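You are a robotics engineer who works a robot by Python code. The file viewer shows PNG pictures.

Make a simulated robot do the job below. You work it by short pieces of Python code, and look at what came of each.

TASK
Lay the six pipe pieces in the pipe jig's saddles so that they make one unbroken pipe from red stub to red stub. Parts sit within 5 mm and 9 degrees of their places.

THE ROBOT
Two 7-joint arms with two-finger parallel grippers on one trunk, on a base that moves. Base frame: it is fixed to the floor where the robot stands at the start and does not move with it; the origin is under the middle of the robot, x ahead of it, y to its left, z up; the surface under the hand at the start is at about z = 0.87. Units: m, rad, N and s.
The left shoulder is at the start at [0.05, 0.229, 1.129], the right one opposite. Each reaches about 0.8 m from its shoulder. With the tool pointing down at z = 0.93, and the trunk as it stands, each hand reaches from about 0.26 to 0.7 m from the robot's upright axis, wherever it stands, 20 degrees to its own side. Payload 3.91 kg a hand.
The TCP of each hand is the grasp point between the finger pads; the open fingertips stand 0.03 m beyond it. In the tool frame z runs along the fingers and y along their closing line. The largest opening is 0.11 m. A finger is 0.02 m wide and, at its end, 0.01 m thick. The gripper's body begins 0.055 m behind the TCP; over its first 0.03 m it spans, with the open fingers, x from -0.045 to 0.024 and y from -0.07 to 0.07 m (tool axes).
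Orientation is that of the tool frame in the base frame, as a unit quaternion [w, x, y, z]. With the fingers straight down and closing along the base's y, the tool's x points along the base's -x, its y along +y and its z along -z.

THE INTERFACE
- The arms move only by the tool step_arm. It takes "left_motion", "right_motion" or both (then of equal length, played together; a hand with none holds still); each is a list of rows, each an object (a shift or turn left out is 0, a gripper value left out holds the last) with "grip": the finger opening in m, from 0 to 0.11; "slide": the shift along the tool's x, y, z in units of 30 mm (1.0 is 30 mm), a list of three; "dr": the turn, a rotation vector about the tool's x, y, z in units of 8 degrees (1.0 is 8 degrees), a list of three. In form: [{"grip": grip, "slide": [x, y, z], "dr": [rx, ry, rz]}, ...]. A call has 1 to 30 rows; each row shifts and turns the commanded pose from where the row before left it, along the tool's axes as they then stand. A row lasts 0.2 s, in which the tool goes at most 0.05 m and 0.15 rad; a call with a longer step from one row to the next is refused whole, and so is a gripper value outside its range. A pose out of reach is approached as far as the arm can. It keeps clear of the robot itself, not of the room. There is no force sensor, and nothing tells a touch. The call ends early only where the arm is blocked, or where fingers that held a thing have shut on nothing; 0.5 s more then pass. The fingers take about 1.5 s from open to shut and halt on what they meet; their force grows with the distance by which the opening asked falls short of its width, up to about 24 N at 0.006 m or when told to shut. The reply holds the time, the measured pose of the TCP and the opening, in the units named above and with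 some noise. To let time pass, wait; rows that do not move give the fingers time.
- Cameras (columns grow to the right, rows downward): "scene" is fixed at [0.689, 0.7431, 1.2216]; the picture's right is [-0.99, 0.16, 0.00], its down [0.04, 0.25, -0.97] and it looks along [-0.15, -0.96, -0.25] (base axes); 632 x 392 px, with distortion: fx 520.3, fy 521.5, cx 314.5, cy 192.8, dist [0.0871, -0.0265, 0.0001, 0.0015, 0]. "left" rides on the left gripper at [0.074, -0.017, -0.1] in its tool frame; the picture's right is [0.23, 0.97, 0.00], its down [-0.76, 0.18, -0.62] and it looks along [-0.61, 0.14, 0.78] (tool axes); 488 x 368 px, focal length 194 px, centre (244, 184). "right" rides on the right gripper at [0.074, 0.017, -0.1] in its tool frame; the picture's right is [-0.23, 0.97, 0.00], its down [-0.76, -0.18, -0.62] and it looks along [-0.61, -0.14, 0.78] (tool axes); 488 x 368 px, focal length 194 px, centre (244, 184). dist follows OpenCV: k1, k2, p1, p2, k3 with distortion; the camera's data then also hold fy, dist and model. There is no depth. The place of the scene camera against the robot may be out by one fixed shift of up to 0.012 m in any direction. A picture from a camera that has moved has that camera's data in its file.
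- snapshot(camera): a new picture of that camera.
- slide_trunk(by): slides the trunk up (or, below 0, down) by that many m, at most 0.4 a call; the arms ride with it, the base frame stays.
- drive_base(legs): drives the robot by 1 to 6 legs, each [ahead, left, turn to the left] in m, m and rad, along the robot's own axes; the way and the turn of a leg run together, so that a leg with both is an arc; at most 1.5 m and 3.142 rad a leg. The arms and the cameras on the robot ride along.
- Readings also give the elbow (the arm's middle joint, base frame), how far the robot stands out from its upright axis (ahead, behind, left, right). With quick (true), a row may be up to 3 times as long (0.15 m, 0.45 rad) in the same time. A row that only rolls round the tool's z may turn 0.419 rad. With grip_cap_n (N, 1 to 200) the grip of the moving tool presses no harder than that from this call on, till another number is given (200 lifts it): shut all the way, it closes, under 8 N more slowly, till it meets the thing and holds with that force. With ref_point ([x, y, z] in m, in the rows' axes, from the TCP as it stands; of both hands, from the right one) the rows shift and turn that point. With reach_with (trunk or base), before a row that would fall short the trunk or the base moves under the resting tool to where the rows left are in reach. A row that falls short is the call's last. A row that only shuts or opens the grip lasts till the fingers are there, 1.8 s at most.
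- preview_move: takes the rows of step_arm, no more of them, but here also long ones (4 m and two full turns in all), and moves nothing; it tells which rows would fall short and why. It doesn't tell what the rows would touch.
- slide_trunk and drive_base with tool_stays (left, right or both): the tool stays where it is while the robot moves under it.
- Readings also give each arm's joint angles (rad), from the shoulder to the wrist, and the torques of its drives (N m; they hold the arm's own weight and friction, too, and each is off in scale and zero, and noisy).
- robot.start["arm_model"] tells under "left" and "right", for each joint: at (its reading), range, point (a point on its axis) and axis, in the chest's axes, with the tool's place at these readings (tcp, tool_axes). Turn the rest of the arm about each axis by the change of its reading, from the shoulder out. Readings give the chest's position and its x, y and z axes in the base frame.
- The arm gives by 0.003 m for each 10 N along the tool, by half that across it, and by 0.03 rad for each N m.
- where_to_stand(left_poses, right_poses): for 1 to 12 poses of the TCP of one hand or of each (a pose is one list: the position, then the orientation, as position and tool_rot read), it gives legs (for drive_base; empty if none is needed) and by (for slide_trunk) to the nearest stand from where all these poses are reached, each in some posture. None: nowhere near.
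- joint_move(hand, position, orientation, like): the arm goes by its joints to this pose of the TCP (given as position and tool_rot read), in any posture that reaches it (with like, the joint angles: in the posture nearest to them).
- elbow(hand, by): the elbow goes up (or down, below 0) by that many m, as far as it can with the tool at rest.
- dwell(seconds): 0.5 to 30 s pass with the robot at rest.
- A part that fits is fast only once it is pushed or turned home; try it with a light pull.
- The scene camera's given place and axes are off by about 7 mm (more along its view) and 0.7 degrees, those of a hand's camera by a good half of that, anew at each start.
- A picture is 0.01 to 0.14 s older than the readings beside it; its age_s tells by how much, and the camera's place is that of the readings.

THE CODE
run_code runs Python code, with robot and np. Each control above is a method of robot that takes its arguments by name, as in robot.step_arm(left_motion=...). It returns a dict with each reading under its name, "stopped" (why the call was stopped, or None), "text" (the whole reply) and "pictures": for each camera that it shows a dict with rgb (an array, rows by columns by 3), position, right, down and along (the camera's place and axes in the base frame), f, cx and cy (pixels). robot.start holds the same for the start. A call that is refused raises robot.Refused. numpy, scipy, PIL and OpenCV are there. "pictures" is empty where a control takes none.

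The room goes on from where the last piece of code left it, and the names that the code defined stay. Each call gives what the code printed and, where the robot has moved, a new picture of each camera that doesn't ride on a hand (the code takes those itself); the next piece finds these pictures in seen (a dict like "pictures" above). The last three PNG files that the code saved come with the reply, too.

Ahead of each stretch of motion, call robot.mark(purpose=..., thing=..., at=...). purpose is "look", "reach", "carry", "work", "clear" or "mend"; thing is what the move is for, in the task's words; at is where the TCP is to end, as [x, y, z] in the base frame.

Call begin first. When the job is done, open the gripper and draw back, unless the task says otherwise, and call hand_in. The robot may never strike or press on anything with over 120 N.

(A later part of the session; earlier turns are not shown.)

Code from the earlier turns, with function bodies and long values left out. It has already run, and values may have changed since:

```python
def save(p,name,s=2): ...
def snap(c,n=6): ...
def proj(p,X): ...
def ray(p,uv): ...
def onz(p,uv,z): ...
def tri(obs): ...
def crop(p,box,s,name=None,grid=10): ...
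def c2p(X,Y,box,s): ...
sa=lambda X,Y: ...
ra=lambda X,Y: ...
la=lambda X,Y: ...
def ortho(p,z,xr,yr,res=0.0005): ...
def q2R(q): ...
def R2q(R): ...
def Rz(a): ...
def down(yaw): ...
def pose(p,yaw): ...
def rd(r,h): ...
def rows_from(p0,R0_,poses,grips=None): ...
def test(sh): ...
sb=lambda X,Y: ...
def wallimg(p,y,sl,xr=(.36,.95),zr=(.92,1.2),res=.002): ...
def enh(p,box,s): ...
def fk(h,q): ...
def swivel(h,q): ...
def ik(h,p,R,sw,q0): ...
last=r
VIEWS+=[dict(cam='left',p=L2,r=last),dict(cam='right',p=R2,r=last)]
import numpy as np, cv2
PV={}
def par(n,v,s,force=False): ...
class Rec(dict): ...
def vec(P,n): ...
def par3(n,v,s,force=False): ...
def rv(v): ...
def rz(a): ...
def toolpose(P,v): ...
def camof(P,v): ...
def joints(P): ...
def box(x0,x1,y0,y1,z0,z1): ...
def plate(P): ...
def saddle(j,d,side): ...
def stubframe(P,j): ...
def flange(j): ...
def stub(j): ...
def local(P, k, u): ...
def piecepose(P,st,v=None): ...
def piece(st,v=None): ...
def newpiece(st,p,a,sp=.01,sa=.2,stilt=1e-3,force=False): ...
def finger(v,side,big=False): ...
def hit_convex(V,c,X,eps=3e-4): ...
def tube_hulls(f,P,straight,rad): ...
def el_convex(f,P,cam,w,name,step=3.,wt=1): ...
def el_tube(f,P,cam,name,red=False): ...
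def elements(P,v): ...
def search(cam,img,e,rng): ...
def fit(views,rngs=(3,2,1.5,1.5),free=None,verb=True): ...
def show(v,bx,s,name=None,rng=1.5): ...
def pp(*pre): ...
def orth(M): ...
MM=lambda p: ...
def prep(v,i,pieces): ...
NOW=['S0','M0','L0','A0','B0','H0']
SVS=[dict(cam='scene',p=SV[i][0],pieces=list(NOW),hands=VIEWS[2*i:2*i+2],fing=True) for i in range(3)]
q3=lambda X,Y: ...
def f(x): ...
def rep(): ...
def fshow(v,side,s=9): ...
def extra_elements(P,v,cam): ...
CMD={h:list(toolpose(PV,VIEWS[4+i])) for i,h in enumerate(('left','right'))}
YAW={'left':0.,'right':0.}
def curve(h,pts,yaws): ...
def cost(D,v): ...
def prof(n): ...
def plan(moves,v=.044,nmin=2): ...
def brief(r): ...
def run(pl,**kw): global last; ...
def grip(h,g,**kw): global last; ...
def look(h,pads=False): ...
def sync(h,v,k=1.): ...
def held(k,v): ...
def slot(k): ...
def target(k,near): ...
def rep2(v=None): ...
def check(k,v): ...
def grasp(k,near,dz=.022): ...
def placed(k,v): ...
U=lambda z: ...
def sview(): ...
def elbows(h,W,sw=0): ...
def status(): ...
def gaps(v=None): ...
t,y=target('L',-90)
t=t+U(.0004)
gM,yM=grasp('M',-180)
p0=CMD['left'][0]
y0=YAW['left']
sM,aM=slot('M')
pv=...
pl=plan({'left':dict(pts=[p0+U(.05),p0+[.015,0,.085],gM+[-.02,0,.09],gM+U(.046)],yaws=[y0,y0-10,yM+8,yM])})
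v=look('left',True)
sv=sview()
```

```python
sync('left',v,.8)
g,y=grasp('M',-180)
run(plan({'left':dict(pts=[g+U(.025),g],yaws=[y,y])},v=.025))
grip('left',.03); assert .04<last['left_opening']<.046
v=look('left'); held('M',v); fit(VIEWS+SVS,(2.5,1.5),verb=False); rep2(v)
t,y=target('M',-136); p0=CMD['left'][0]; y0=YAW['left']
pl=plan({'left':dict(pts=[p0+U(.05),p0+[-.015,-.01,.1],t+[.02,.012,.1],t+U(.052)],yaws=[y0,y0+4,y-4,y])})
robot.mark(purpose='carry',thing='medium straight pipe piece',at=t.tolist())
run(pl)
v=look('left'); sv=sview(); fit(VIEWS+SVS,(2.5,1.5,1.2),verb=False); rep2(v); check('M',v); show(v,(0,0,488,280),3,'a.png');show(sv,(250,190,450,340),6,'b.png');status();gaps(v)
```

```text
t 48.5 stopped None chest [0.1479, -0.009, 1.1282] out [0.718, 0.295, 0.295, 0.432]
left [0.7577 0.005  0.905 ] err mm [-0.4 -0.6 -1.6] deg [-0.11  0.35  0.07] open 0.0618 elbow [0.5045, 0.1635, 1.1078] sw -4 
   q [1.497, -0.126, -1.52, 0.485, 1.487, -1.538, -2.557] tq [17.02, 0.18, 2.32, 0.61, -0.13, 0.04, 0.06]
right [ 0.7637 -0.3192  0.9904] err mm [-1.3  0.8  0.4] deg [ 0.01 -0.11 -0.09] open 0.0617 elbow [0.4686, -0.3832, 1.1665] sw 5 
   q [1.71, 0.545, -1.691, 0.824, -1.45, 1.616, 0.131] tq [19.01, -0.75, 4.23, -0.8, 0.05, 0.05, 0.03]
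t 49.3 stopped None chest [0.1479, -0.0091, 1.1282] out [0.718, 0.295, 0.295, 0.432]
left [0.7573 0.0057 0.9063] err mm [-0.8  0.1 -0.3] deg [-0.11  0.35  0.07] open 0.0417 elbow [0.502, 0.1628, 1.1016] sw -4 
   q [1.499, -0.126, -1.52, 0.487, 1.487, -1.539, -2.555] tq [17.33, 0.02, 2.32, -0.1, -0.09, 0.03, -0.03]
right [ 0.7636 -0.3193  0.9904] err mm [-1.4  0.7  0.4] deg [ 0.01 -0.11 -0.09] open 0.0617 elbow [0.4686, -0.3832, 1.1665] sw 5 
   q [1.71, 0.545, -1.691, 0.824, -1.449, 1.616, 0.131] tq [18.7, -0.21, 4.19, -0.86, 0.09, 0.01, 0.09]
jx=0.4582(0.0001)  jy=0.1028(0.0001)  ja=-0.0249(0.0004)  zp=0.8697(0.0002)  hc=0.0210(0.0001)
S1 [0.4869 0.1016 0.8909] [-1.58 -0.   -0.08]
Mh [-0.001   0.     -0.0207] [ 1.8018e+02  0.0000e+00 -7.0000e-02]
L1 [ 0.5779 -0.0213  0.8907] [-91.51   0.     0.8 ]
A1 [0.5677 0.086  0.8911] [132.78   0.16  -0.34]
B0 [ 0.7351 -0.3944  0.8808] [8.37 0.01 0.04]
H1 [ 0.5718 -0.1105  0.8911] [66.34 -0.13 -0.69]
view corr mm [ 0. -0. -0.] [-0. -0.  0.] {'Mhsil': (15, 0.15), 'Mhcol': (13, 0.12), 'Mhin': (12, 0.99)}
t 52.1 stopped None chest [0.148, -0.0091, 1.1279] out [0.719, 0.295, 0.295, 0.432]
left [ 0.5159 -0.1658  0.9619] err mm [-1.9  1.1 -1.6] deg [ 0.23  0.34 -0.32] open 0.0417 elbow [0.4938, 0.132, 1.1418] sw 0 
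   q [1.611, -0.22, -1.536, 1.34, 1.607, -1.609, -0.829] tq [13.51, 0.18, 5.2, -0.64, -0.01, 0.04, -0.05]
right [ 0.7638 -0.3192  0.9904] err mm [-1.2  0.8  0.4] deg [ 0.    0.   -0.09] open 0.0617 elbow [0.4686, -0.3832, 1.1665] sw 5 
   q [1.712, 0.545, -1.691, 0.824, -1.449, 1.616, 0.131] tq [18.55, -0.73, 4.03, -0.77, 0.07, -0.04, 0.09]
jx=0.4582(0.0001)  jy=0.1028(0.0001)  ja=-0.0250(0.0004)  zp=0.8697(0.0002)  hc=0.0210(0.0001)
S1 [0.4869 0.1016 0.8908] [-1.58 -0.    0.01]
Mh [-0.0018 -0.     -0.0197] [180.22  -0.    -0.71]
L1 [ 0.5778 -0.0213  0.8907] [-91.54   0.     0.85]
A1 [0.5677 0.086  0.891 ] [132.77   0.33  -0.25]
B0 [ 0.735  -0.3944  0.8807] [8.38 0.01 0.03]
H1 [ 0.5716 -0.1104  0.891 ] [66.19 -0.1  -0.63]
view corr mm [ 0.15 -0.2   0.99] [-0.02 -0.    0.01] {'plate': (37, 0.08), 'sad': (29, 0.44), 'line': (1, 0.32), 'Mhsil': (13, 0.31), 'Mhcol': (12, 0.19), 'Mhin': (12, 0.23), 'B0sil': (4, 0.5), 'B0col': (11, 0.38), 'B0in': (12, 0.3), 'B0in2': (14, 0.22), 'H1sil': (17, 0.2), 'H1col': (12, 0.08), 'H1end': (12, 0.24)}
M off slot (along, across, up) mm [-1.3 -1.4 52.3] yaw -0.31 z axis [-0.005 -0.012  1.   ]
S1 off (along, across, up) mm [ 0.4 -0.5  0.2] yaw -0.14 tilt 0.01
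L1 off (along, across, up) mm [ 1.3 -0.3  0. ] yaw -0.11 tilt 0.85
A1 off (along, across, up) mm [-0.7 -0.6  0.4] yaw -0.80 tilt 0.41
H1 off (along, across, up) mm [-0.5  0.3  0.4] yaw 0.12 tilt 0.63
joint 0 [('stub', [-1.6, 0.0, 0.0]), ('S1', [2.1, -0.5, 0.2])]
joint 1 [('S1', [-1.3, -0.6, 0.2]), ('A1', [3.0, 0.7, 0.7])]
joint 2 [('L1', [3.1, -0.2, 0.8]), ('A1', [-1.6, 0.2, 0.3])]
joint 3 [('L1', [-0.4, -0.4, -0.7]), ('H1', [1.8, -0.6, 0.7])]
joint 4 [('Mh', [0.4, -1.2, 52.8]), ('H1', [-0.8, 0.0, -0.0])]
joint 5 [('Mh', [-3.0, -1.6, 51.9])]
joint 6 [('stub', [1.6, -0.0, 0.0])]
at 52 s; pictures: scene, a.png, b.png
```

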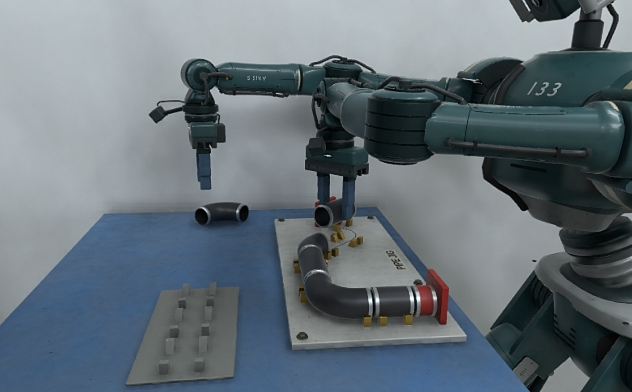

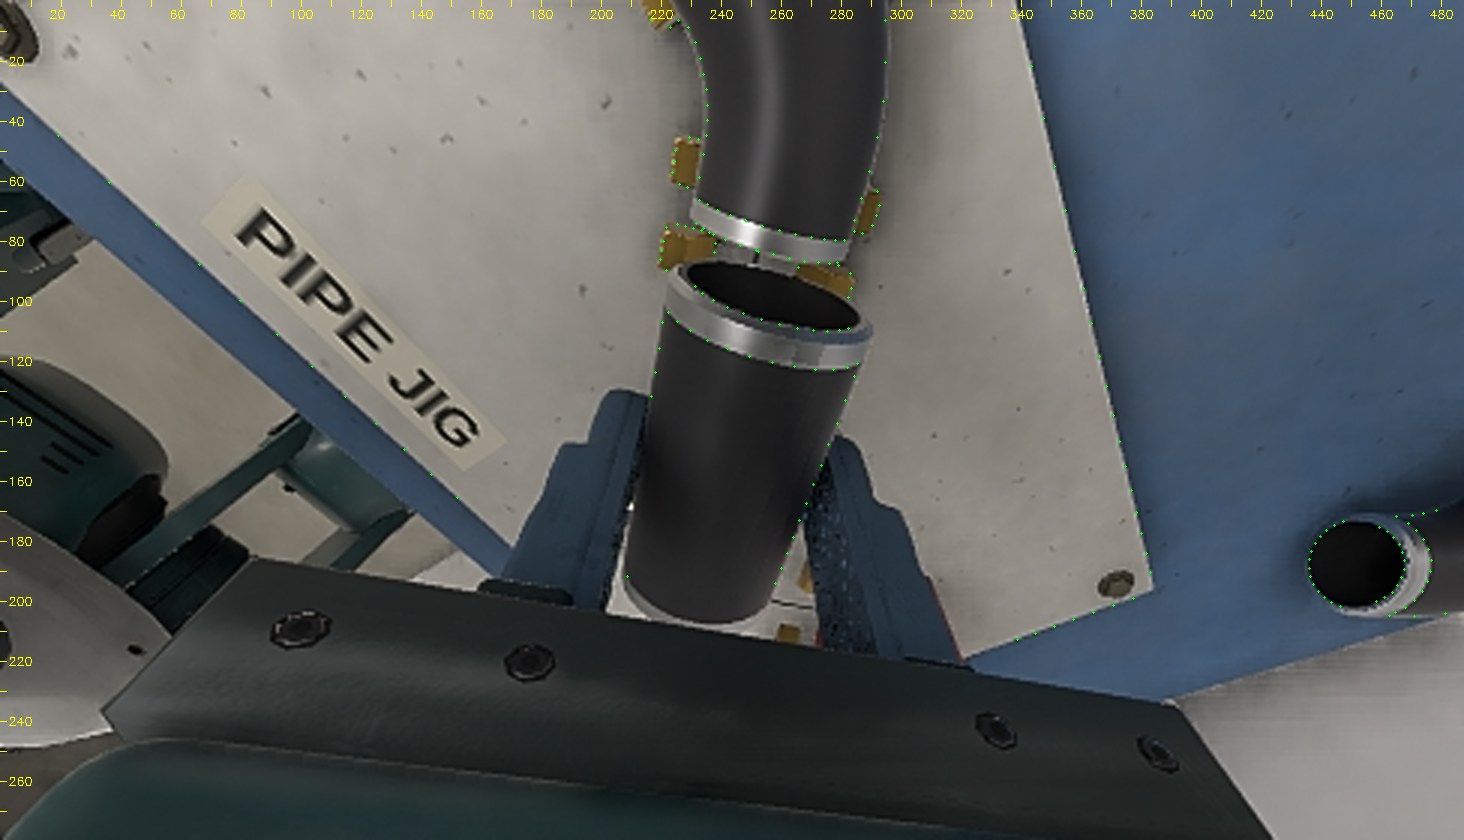

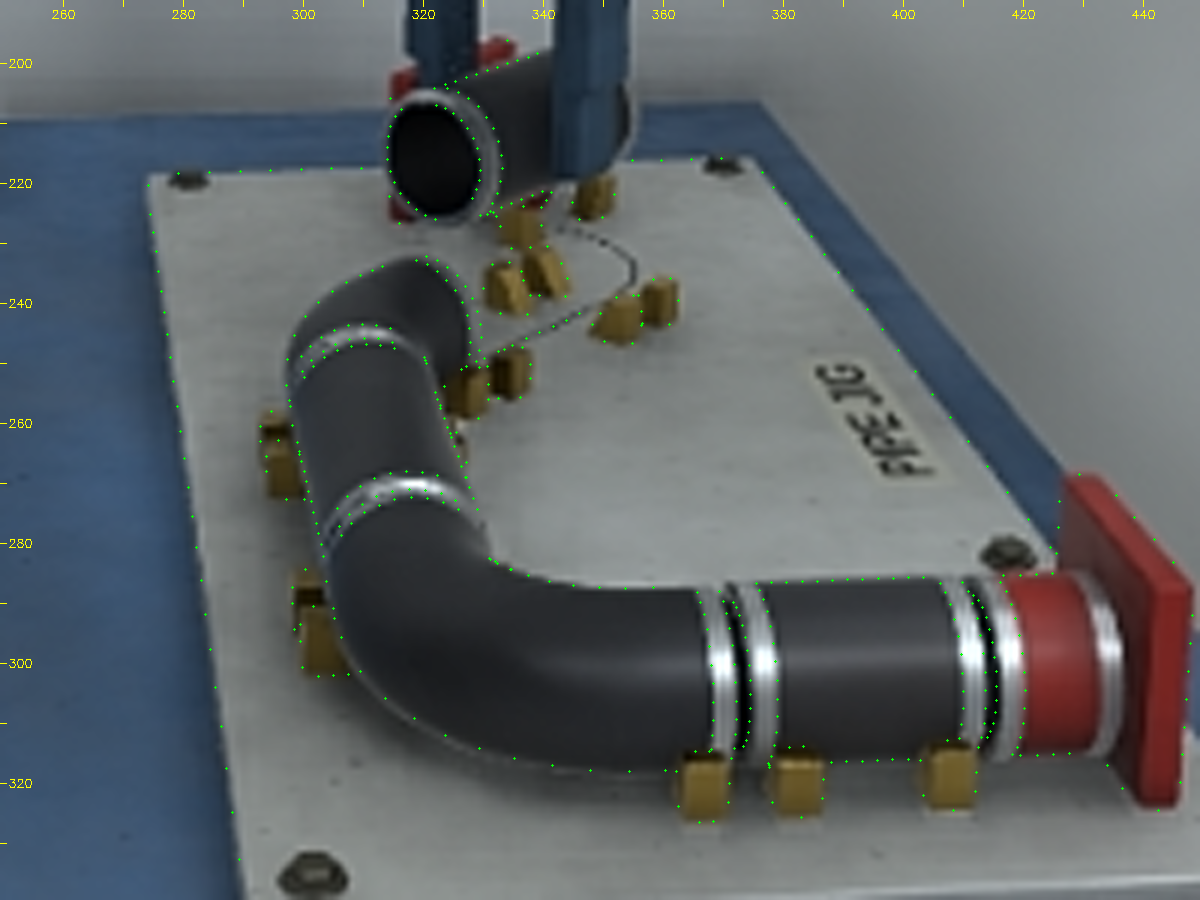

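```python
sync('left',v,.85)
t,y=target('M',-136); t=t+U(.0008)
run(plan({'left':dict(pts=[t+U(.048),t+U(.025),t],yaws=[y]*3)},v=.018))
v=look('left'); sv=sview(); fit(VIEWS+SVS,(2,1.2),verb=False); rep2(v); check('M',v); show(v,(100,20,400,240),4,'a.png');show(sv,(250,190,450,340),6,'b.png');gaps(v)
```

```text
t 53.4 stopped None chest [0.1466, -0.0099, 1.127] out [0.718, 0.295, 0.295, 0.432]
left [ 0.5178 -0.1689  0.9124] err mm [ 0.6 -1.4  1.3] deg [ 0.15 -0.06  0.09] open 0.0417 elbow [0.4932, 0.1307, 1.1172] sw 1 
   q [1.543, -0.229, -1.627, 1.332, 1.555, -1.518, -0.824] tq [12.87, 0.21, 4.69, -0.69, -0.13, 0.07, -0.01]
right [ 0.7636 -0.3191  0.9907] err mm [-1.4  0.9  0.7] deg [-0.11 -0.12 -0.09] open 0.0617 elbow [0.4718, -0.3824, 1.1678] sw 5 
   q [1.714, 0.545, -1.691, 0.822, -1.449, 1.618, 0.131] tq [18.47, -1.18, 3.5, -0.81, 0.09, -0.02, 0.03]
jx=0.4582(0.0001)  jy=0.1028(0.0001)  ja=-0.0249(0.0004)  zp=0.8697(0.0002)  hc=0.0209(0.0001)
S1 [0.4869 0.1015 0.8908] [-1.56 -0.   -0.01]
Mh [-0.0015 -0.     -0.0201] [180.15  -0.    -0.53]
L1 [ 0.5778 -0.0214  0.8906] [-91.58  -0.     0.8 ]
A1 [0.5677 0.086  0.891 ] [132.77   0.35  -0.23]
B0 [ 0.735  -0.3944  0.8807] [8.4  0.01 0.03]
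H1 [ 0.5717 -0.1104  0.891 ] [66.21 -0.23 -0.56]
view corr mm [-0.49  0.19  0.31] [ 0.03  0.02 -0.02] {'plate': (24, 0.23), 'sad': (35, 0.31), 'Mhsil': (13, 0.37), 'Mhcol': (13, 0.13), 'Mhin': (11, 0.34), 'B0in2': (13, 0.3), 'H1sil': (14, 0.19), 'H1col': (12, 0.06), 'H1end': (12, 0.35)}
M off slot (along, across, up) mm [0.7 0.7 1.3] yaw -0.04 z axis [-0.008 -0.008  1.   ]
joint 0 [('stub', [-1.6, 0.0, -0.0]), ('S1', [2.1, -0.5, 0.2])]
joint 1 [('S1', [-1.3, -0.6, 0.2]), ('A1', [3.0, 0.7, 0.7])]
joint 2 [('L1', [3.1, -0.1, 0.7]), ('A1', [-1.6, 0.2, 0.4])]
joint 3 [('L1', [-0.4, -0.4, -0.8]), ('H1', [1.8, -0.5, 0.7])]
joint 4 [('Mh', [2.4, 0.7, 1.7]), ('H1', [-0.8, 0.1, -0.0])]
joint 5 [('Mh', [-1.1, 0.6, 0.8])]
joint 6 [('stub', [1.6, -0.0, -0.0])]
at 53 s; pictures: scene, a.png, b.png
```

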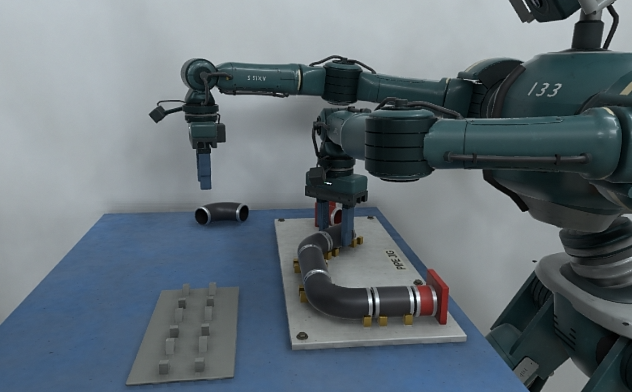

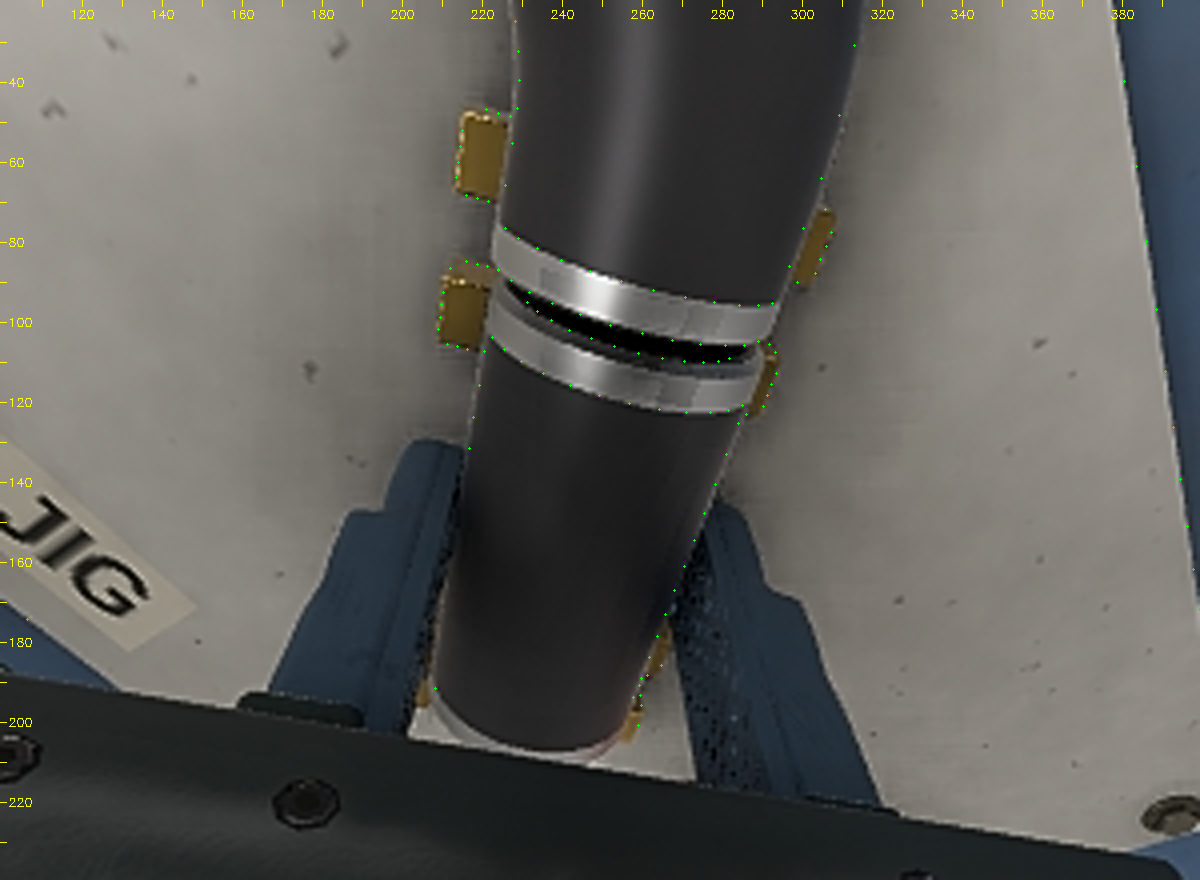

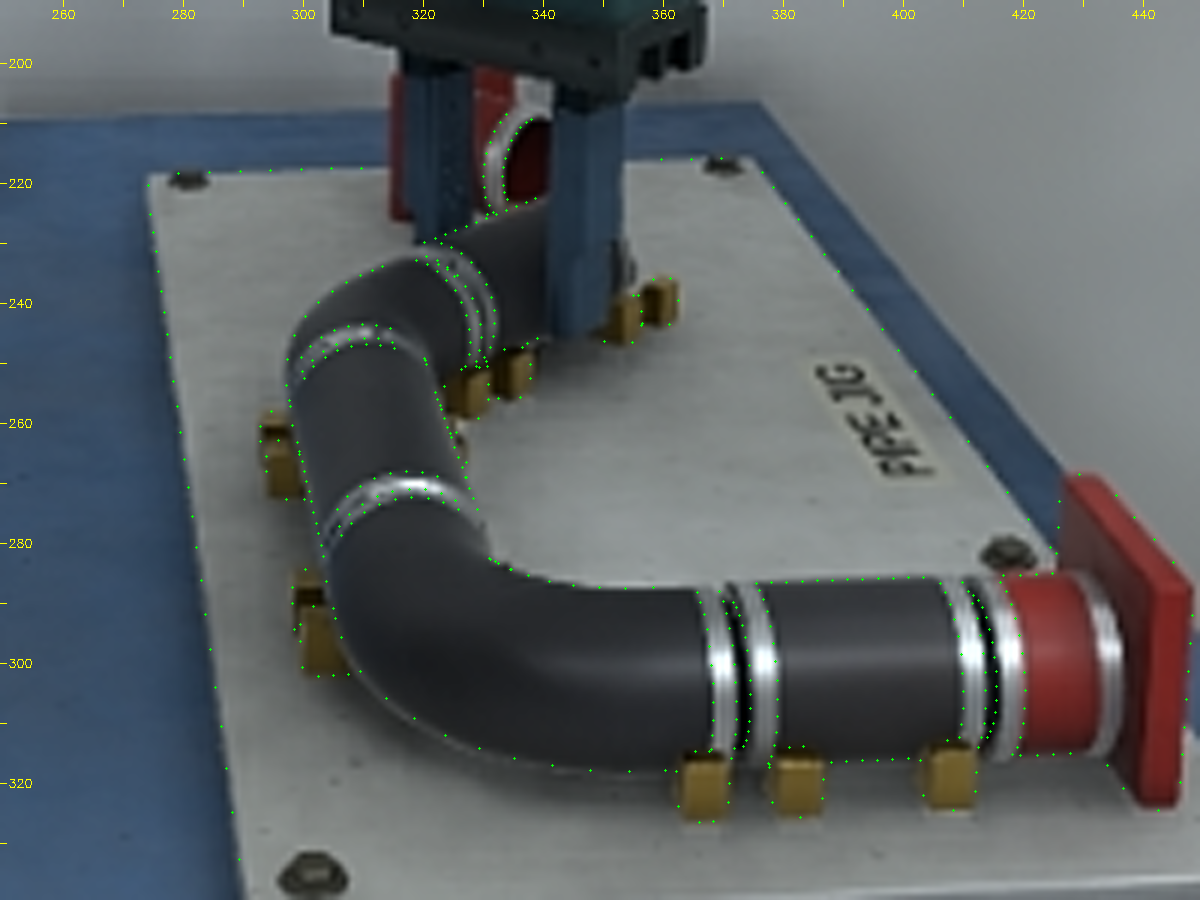

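```python
p0=CMD['left'][0]; y0=YAW['left']; pk=np.array([.67,.02,1.10])
robot.mark(purpose='clear',thing='medium straight pipe piece',at=pk.tolist())
grip('left',.062); placed('M',v)
v=look('left')
run(plan({'left':dict(pts=[p0+U(.06),p0+[.01,.01,.13],pk],yaws=[y0,y0-2,-160])}))
vl=look('left')
def drive(leg):
    global last
    last=robot.drive_base(legs=[leg])
    for h in CMD: CMD[h]=list(rd(last,h))
    brief(last); print(last['robot x, y, heading'])
    if last['stopped']: print(last['text']); raise RuntimeError('stopped')
gB,yB=grasp('B',-180)
robot.mark(purpose='reach',thing='last 90 degree bend pipe piece',at=gB.tolist())
drive([-.016,.04,0])
fit(VIEWS+SVS,(2,1.2),verb=False); status(); show(vl,(0,0,488,280),3,'a.png');
pl=plan({'right':dict(pts=[gB+[0,.015,.08],gB+U(.046)],yaws=[yB,yB],grip=.066)})
el=elbows('right',pl[1]['right'][3]); print(el.round(3), robot.preview_move(**pl[0])['text'])
```

```text
t 54.2 stopped None chest [0.1468, -0.0102, 1.1269] out [0.718, 0.295, 0.295, 0.432]
left [ 0.518  -0.169   0.9124] err mm [ 0.8 -1.5  1.3] deg [ 0.15 -0.06  0.09] open 0.0615 elbow [0.4932, 0.1307, 1.1172] sw 1 
   q [1.543, -0.229, -1.627, 1.332, 1.555, -1.518, -0.824] tq [12.63, -1.33, 4.87, 0.21, 0.0, -0.09, 0.04]
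right [ 0.7637 -0.3193  0.9903] err mm [-1.3  0.7  0.3] deg [ 0.    0.   -0.09] open 0.0617 elbow [0.4718, -0.3824, 1.1678] sw 5 
   q [1.712, 0.545, -1.691, 0.822, -1.449, 1.618, 0.131] tq [18.88, -0.61, 3.89, -0.92, 0.04, 0.04, 0.02]
t 56.5 stopped None chest [0.147, -0.0101, 1.1285] out [0.718, 0.295, 0.327, 0.432]
left [0.6676 0.0206 1.1013] err mm [-2.4  0.6  1.3] deg [-0.13  0.09  0.15] open 0.0615 elbow [0.4941, 0.2542, 1.2123] sw 1 
   q [1.84, 0.168, -1.461, 1.126, 1.751, -1.824, -1.798] tq [15.19, 1.95, 4.2, -1.26, -0.11, -0.1, -0.07]
right [ 0.7637 -0.3194  0.9903] err mm [-1.3  0.6  0.3] deg [ 0.    0.   -0.09] open 0.0617 elbow [0.4688, -0.3815, 1.1627] sw 5 
   q [1.712, 0.545, -1.691, 0.824, -1.449, 1.616, 0.131] tq [18.86, -0.83, 3.82, -1.11, 0.09, -0.01, 0.07]
t 57.8 stopped None chest [0.1317, 0.0294, 1.1285] out [0.718, 0.295, 0.326, 0.432]
left [0.6525 0.0607 1.1012] err mm [0. 0. 0.] deg [0. 0. 0.] open 0.0615 elbow [0.4773, 0.29, 1.2126] sw 1 
   q [1.84, 0.166, -1.461, 1.124, 1.747, -1.824, -1.796] tq [15.77, 0.99, 4.11, -1.75, 0.0, 0.03, 0.05]
right [ 0.7475 -0.2787  0.9914] err mm [0. 0. 0.] deg [0. 0. 0.] open 0.0617 elbow [0.4527, -0.3433, 1.1651] sw 5 
   q [1.712, 0.545, -1.691, 0.824, -1.449, 1.616, 0.131] tq [18.46, -0.36, 3.86, -0.74, 0.12, 0.03, 0.08]
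[0.1304, 0.0292, 0.006]
S1 off (along, across, up) mm [ 0.4 -0.5  0.2] yaw -0.13 tilt 0.01
M1 off (along, across, up) mm [1.  0.5 0.2] yaw 0.06 tilt 0.15
L1 off (along, across, up) mm [ 1.5 -0.4 -0. ] yaw -0.28 tilt 0.66
A1 off (along, across, up) mm [-0.7 -0.6  0.4] yaw -0.82 tilt 0.34
H1 off (along, across, up) mm [-0.6  0.2  0.3] yaw 0.11 tilt 0.62
[[ 0.451 -0.353  1.154]
 [ 0.443 -0.366  1.151]
 [ 0.437 -0.376  1.145]
 [ 0.435 -0.38   1.138]
 [ 0.435 -0.38   1.134]] every row is in reach
at 58 s; pictures: scene, a.png
```

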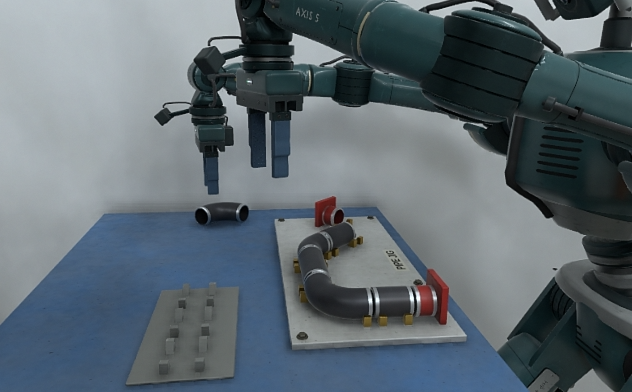

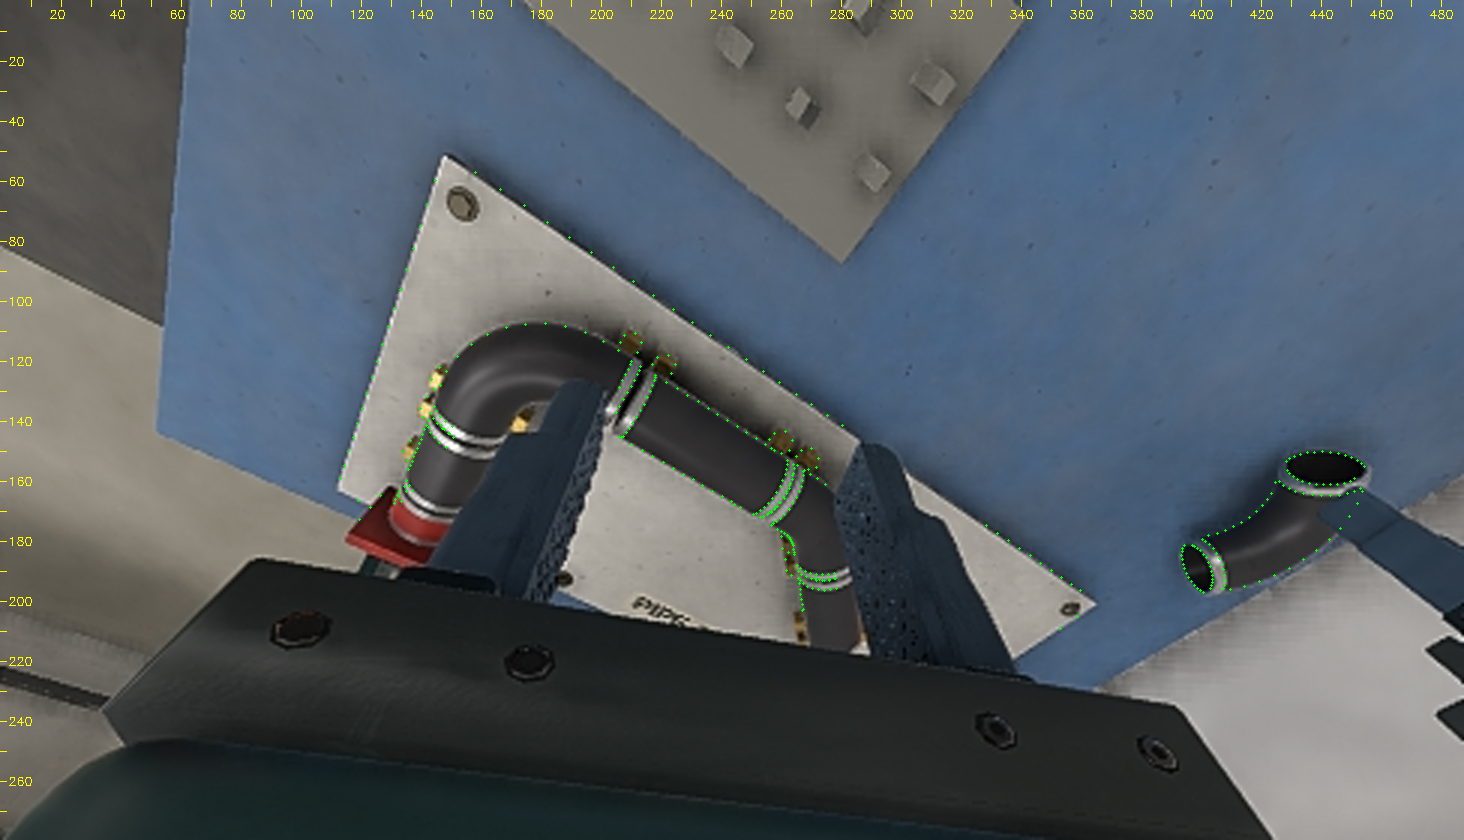

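```python
prs=[(camof(PV,VIEWS[2*i+1]),camof(PV,SVS[i])) for i in range(3)]
vl=look('left');vr=look('right');sv=sview(); prs+=[(camof(PV,vl),camof(PV,sv)),(camof(PV,vr),camof(PV,sv))]
for y in np.arange(-.455,-.53,-.005):
    o=[]
    for a,b in prs:
        A,ma=wallimg(a,y,-.025);B,mb=wallimg(b,y,-.025);m=(ma*mb)>0
        o.append(np.corrcoef(A[m],B[m])[0,1] if m.sum()>50 else np.nan)
    print(round(y,3),np.round(o,2))
show(vr,(0,0,488,368),3,'a.png');
```

```text
-0.455 [0.2  0.1  0.18 0.59 0.2 ]
-0.46 [0.31 0.14 0.23 0.6  0.39]
-0.465 [0.42 0.21 0.31 0.63 0.47]
-0.47 [0.51 0.33 0.38 0.64 0.42]
-0.475 [0.59 0.41 0.45 0.66 0.41]
-0.48 [0.64 0.49 0.51 0.68 0.51]
-0.485 [0.65 0.54 0.55 0.69 0.41]
-0.49 [0.61 0.53 0.55 0.7  0.21]
-0.495 [0.52 0.49 0.52 0.67 0.18]
-0.5 [0.39 0.42 0.47 0.65 0.44]
-0.505 [0.26 0.35 0.4  0.59 0.74]
-0.51 [0.14 0.25 0.33 0.56 0.87]
-0.515 [0.04 0.14 0.23 0.48 0.8 ]
-0.52 [-0.05  0.05  0.13  0.42  0.34]
-0.525 [-0.11 -0.05  0.03  0.34 -0.52]
-0.53 [-0.17 -0.15 -0.06  0.26   nan]
at 58 s; pictures: a.png
```

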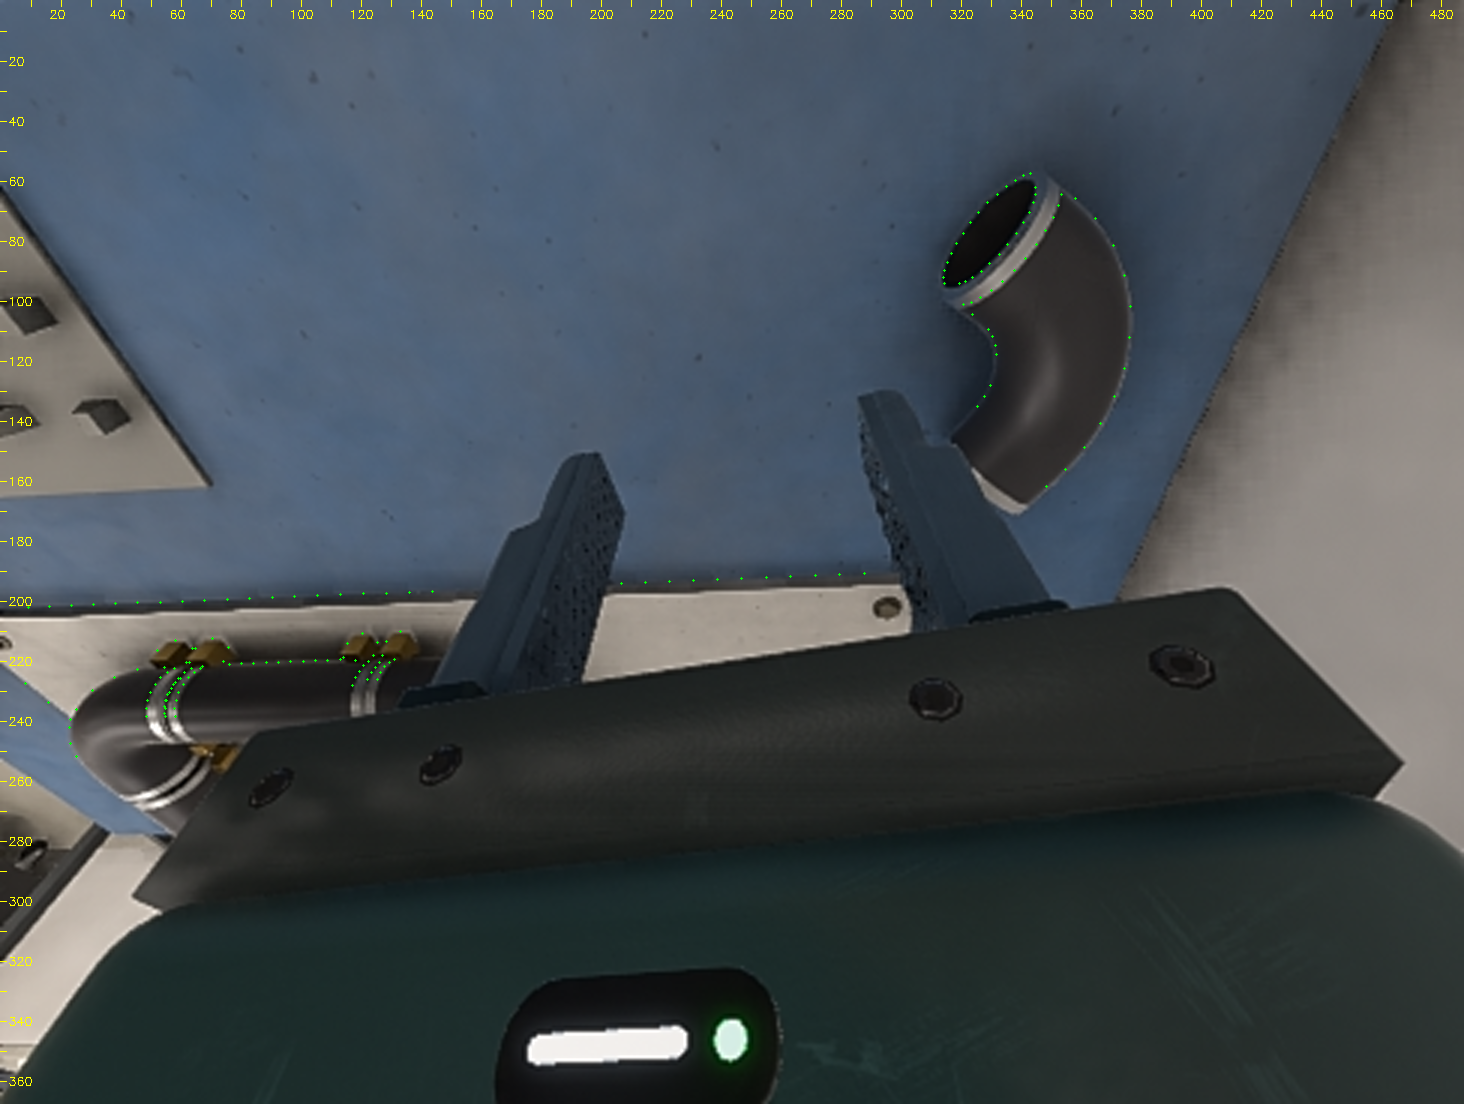

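```python
run(pl)
vr=look('right',True); sv=sview(); fit(VIEWS+SVS,(2.5,1.5),verb=False); rep2(vr); show(vr,(0,0,488,368),3,'a.png'); crop(sv['p'],(140,40,440,260),4,'b.png')
print(toolpose(PV,vr)[0],grasp('B',-180))
```

```text
t 59.3 stopped None chest [0.1318, 0.0296, 1.1285] out [0.706, 0.295, 0.326, 0.483]
left [0.6526 0.0609 1.1011] err mm [ 0.1  0.2 -0.1] deg [0. 0. 0.] open 0.0615 elbow [0.4773, 0.29, 1.2126] sw 1 
   q [1.84, 0.166, -1.461, 1.124, 1.747, -1.824, -1.796] tq [15.44, 1.14, 4.18, -1.55, -0.02, -0.02, 0.02]
right [ 0.7375 -0.3933  0.9493] err mm [2.6 0.2 0.6] deg [ 0.    0.   -0.02] open 0.0656 elbow [0.4366, -0.3745, 1.1415] sw 6 
   q [1.63, 0.672, -1.695, 0.682, -1.473, 1.553, -0.138] tq [18.32, -0.16, 3.39, -0.65, -0.01, -0.1, 0.04]
jx=0.4583(0.0001)  jy=0.1028(0.0001)  ja=-0.0248(0.0004)  zp=0.8698(0.0002)  hc=0.0210(0.0001)
S1 [0.487  0.1016 0.891 ] [-1.56 -0.   -0.05]
M1 [ 0.5182 -0.1674  0.8911] [43.7  -0.   -0.21]
L1 [ 0.5777 -0.0217  0.8907] [-91.86  -0.     0.3 ]
A1 [0.5678 0.0861 0.8912] [132.77   0.15  -0.28]
B0 [ 0.7351 -0.3945  0.8808] [8.44 0.03 0.04]
H1 [ 0.5717 -0.1107  0.891 ] [66.15 -0.28 -0.45]
view corr mm [-0.56  0.2  -0.22] [-0.04 -0.01 -0.  ] {'plate': (13, 0.23), 'sad': (11, 0.55), 'L1sil': (6, 0.68), 'L1col': (9, 0.52), 'B0sil': (22, 0.2), 'B0col': (24, 0.12), 'B0end': (23, 0.09), 'H1col': (6, 0.08), 'H1end': (7, 0.23), 'pad': (28, 0.12)}
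[ 0.73673769 -0.39273367  0.94905414] (array([ 0.73500305, -0.39361003,  0.90279744]), np.float64(-171.55707548240335))
at 59 s; pictures: scene, a.png, b.png
```

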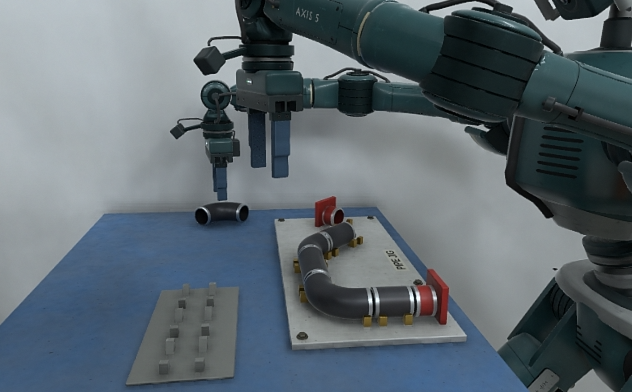

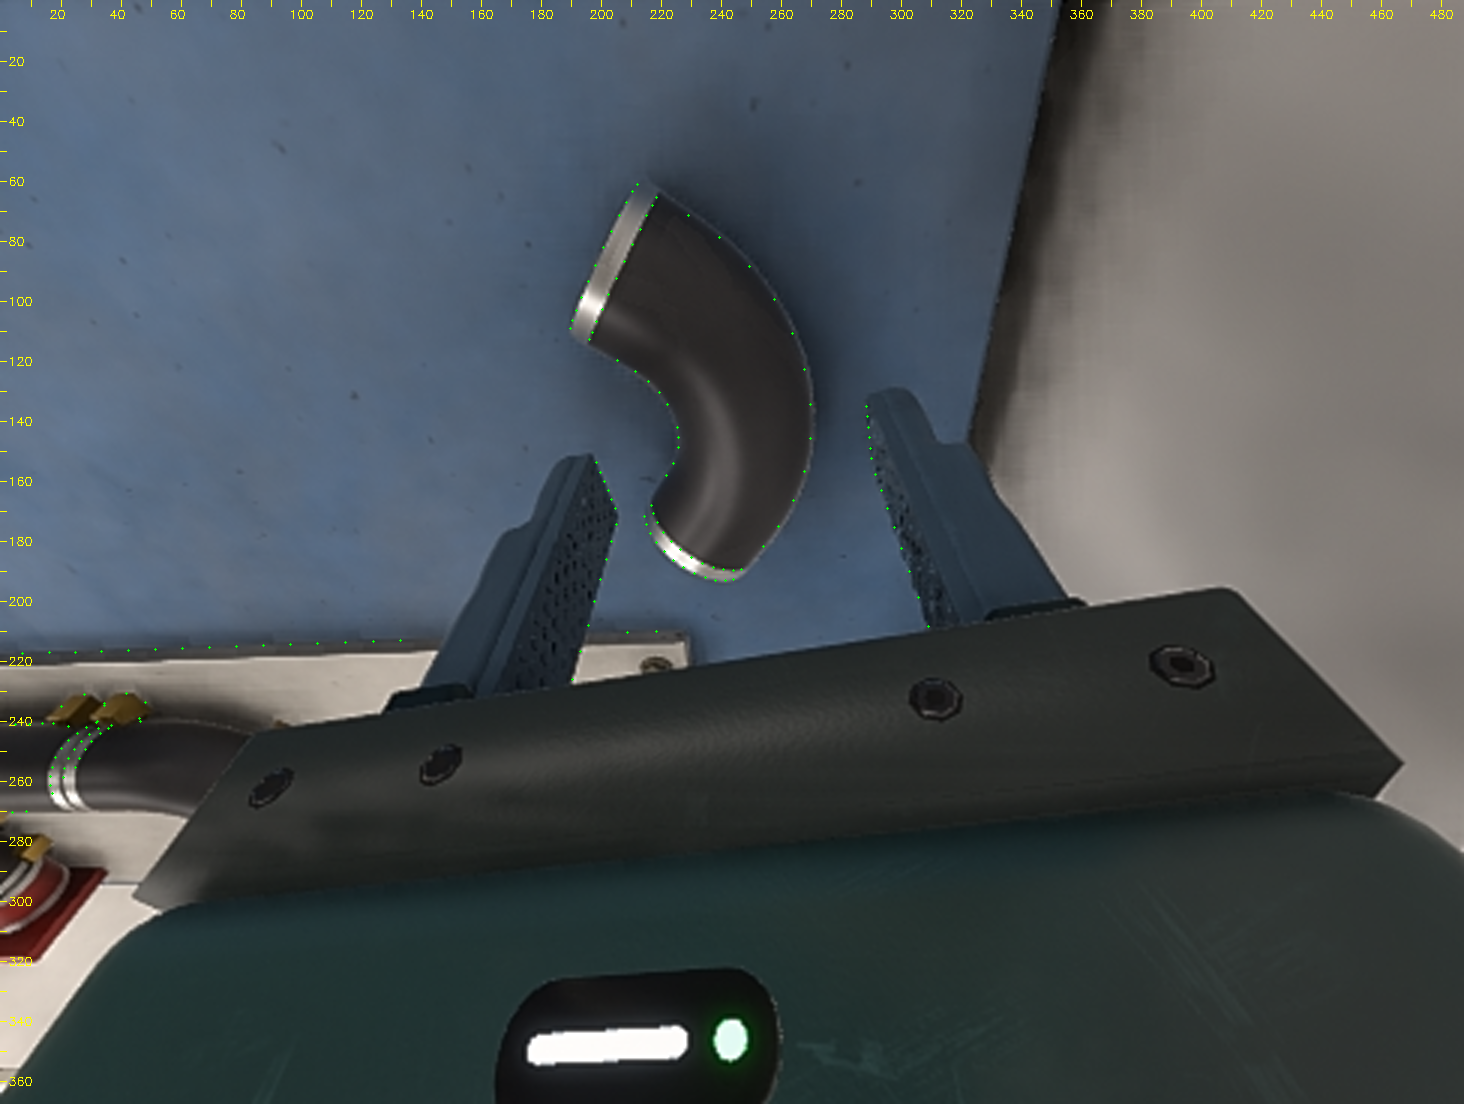

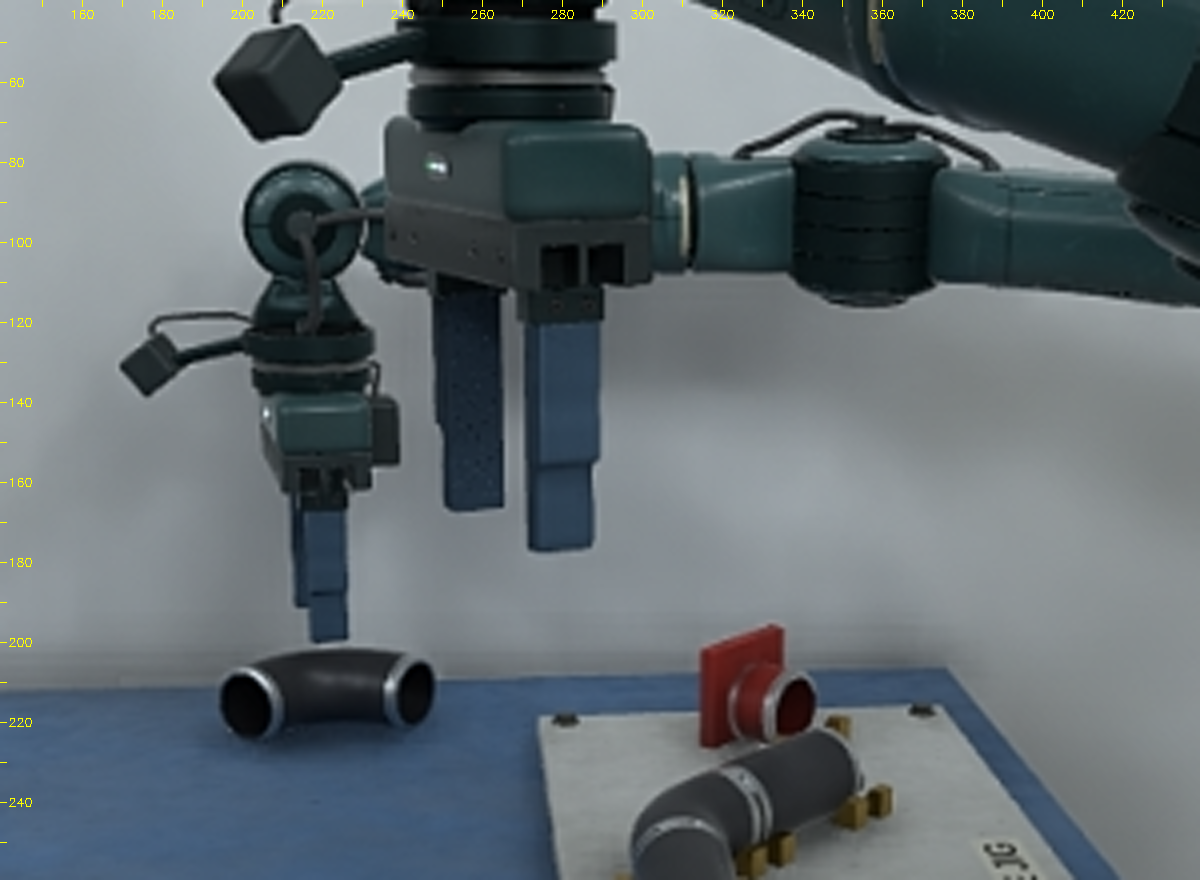

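```python
sync('right',vr,.8)
g,y=grasp('B',-180)
run(plan({'right':dict(pts=[g+U(.025),g],yaws=[y,y])},v=.025))
grip('right',.03); assert .04<last['right_opening']<.046
v=look('right'); held('B',v); fit(VIEWS+SVS,(2.5,1.5),verb=False); rep2(v); show(v,(100,20,400,240),4,'c.png')
t,y=target('B',-271); p0=CMD['right'][0]; y0=YAW['right']
robot.mark(purpose='carry',thing='last 90 degree bend pipe piece',at=t.tolist())
run(plan({'right':dict(pts=[p0+U(.06),p0+[0,.025,.095]],yaws=[y0-3,y0-15])}))
drive([-.13,.106,0])
p0=CMD['right'][0]; y0=YAW['right']
pl=plan({'right':dict(pts=[t+[.02,0,.09],t+U(.053)],yaws=[y+12,y])})
el=elbows('right',pl[1]['right'][3]); print(np.c_[el,pl[1]['right'][3]].round(3).tolist(), robot.preview_move(**pl[0])['text'])
vr=look('right');vl=look('left');sv=sview(); fit(VIEWS+SVS,(2.5,1.5),verb=False); rep2(vr); show(vr,(0,0,488,280),3,'a.png');show(vl,(0,0,488,280),3,'b.png');
```

```text
t 60.3 stopped None chest [0.1318, 0.0296, 1.1285] out [0.705, 0.295, 0.326, 0.485]
left [0.6526 0.0608 1.1011] err mm [ 0.1  0.1 -0.1] deg [0.09 0.13 0.  ] open 0.0615 elbow [0.4773, 0.29, 1.2126] sw 1 
   q [1.84, 0.166, -1.461, 1.124, 1.747, -1.824, -1.796] tq [15.4, 0.7, 4.06, -1.39, -0.02, -0.02, 0.01]
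right [ 0.735  -0.3944  0.9019] err mm [-0.  -0.8 -0.9] deg [ 0.01 -0.11 -0.18] open 0.0656 elbow [0.4353, -0.3744, 1.1195] sw 7 
   q [1.546, 0.67, -1.693, 0.675, -1.473, 1.47, -0.143] tq [18.02, 0.38, 4.05, -0.73, 0.07, -0.02, 0.15]
t 61.1 stopped None chest [0.1318, 0.0296, 1.1285] out [0.705, 0.295, 0.326, 0.485]
left [0.6526 0.0608 1.1011] err mm [ 0.1  0.1 -0.1] deg [0.09 0.13 0.  ] open 0.0615 elbow [0.4773, 0.29, 1.2126] sw 1 
   q [1.84, 0.166, -1.461, 1.124, 1.747, -1.824, -1.796] tq [15.45, 1.1, 4.06, -1.27, -0.01, -0.07, -0.01]
right [ 0.735  -0.3944  0.9019] err mm [-0.  -0.8 -0.9] deg [ 0.01 -0.11 -0.18] open 0.0436 elbow [0.4353, -0.3744, 1.1195] sw 7 
   q [1.546, 0.672, -1.693, 0.675, -1.475, 1.47, -0.143] tq [18.13, 0.42, 3.1, -0.91, 0.03, -0.14, 0.06]
jx=0.4583(0.0001)  jy=0.1028(0.0001)  ja=-0.0248(0.0004)  zp=0.8699(0.0002)  hc=0.0210(0.0001)
S1 [0.487  0.1016 0.891 ] [-1.57 -0.   -0.05]
M1 [ 0.5182 -0.1674  0.8911] [43.69 -0.   -0.26]
L1 [ 0.5777 -0.0217  0.8907] [-91.87  -0.     0.18]
A1 [0.5678 0.0861 0.8912] [132.76   0.16  -0.3 ]
Bh [ 0.0003  0.0009 -0.0217] [-1.8042e+02 -4.0000e-02 -2.7000e-01]
H1 [ 0.5717 -0.1108  0.891 ] [66.12 -0.17 -0.43]
view corr mm [0.07 0.05 0.02] [ 0.    0.   -0.01] {'plate': (3, 0.85), 'sad': (2, 0.11), 'Bhsil': (13, 0.22), 'Bhcol': (11, 0.66), 'Bhend': (10, 1.29)}
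t 62.5 stopped None chest [0.1322, 0.0294, 1.1285] out [0.702, 0.295, 0.326, 0.464]
left [0.6529 0.0605 1.101 ] err mm [ 0.4 -0.2 -0.2] deg [0.09 0.13 0.  ] open 0.0615 elbow [0.4773, 0.29, 1.2126] sw 1 
   q [1.84, 0.166, -1.461, 1.124, 1.747, -1.824, -1.796] tq [15.2, 1.16, 4.61, -1.14, -0.06, 0.05, -0.03]
right [ 0.735  -0.3693  0.9977] err mm [-0.  -0.7 -0.1] deg [0.37 0.44 0.02] open 0.0436 elbow [0.4365, -0.3735, 1.1656] sw 3 
   q [1.716, 0.661, -1.677, 0.735, -1.475, 1.651, 0.188] tq [20.98, -0.8, 4.4, -0.72, 0.04, -0.05, 0.01]
t 64.4 stopped None chest [-0.0013, 0.1353, 1.1294] out [0.702, 0.295, 0.326, 0.465]
left [0.5202 0.165  1.1004] err mm [0. 0. 0.] deg [0. 0. 0.] open 0.0615 elbow [0.3453, 0.3925, 1.2117] sw 1 
   q [1.84, 0.166, -1.461, 1.124, 1.747, -1.824, -1.796] tq [15.27, 0.93, 4.07, -1.3, 0.0, 0.04, 0.11]
right [ 0.6031 -0.2649  0.9967] err mm [0. 0. 0.] deg [0. 0. 0.] open 0.0436 elbow [0.3035, -0.2706, 1.1643] sw 3 
   q [1.717, 0.663, -1.679, 0.745, -1.48, 1.646, 0.194] tq [20.96, -0.67, 4.41, -0.71, 0.08, -0.07, 0.09]
[-0.0007, 0.1341, 0.001]
[[0.299, -0.276, 1.159, 0.598, -0.264, 0.997, -189.688], [0.289, -0.288, 1.159, 0.587, -0.262, 0.997, -195.95], [0.278, -0.301, 1.159, 0.574, -0.259, 0.997, -203.777], [0.267, -0.313, 1.159, 0.561, -0.257, 0.997, -211.604], [0.256, -0.323, 1.159, 0.548, -0.254, 0.997, -219.432], [0.246, -0.332, 1.158, 0.535, -0.252, 0.996, -227.259], [0.236, -0.34, 1.158, 0.522, -0.25, 0.994, -235.086], [0.226, -0.347, 1.156, 0.509, -0.247, 0.992, -242.912], [0.216, -0.354, 1.155, 0.496, -0.245, 0.989, -250.738], [0.206, -0.36, 1.152, 0.482, -0.243, 0.984, -258.56], [0.198, -0.366, 1.149, 0.471, -0.242, 0.977, -265.33], [0.192, -0.369, 1.145, 0.464, -0.241, 0.97, -269.475], [0.19, -0.37, 1.143, 0.462, -0.241, 0.966, -271.006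]] every row is in reach
jx=0.4583(0.0001)  jy=0.1028(0.0001)  ja=-0.0249(0.0004)  zp=0.8699(0.0002)  hc=0.0210(0.0001)
S1 [0.487  0.1016 0.8911] [-1.61 -0.   -0.02]
M1 [ 0.5182 -0.1674  0.8912] [43.75 -0.   -0.26]
L1 [ 0.5777 -0.0217  0.8907] [-91.85  -0.     0.15]
A1 [0.5679 0.0862 0.8913] [ 1.3278e+02  5.0000e-02 -3.0000e-01]
Bh [ 0.0003  0.0011 -0.0212] [-1.804e+02  3.000e-02  4.000e-02]
H1 [ 0.5717 -0.1108  0.891 ] [66.12 -0.   -0.29]
view corr mm [ 0.06 -0.16  0.23] [ 0.04 -0.01  0.01] {'plate': (50, 0.53), 'sad': (37, 0.34), 'stubend': (5, 0.18), 'S1col': (4, 0.05), 'S1in': (5, 0.97), 'L1sil': (23, 0.19), 'L1col': (22, 0.26), 'L1end': (10, 0.25), 'A1sil': (15, 0.35), 'A1col': (16, 0.17), 'A1in': (3, 1.49), 'A1end': (6, 0.16), 'Bhsil': (13, 0.34), 'Bhcol': (11, 0.22), 'Bhend': (11, 0.3), 'H1sil': (22, 0.18), 'H1col': (25, 0.17), 'H1end': (12, 0.78)}
at 64 s; pictures: scene, c.png, a.png, b.png
```

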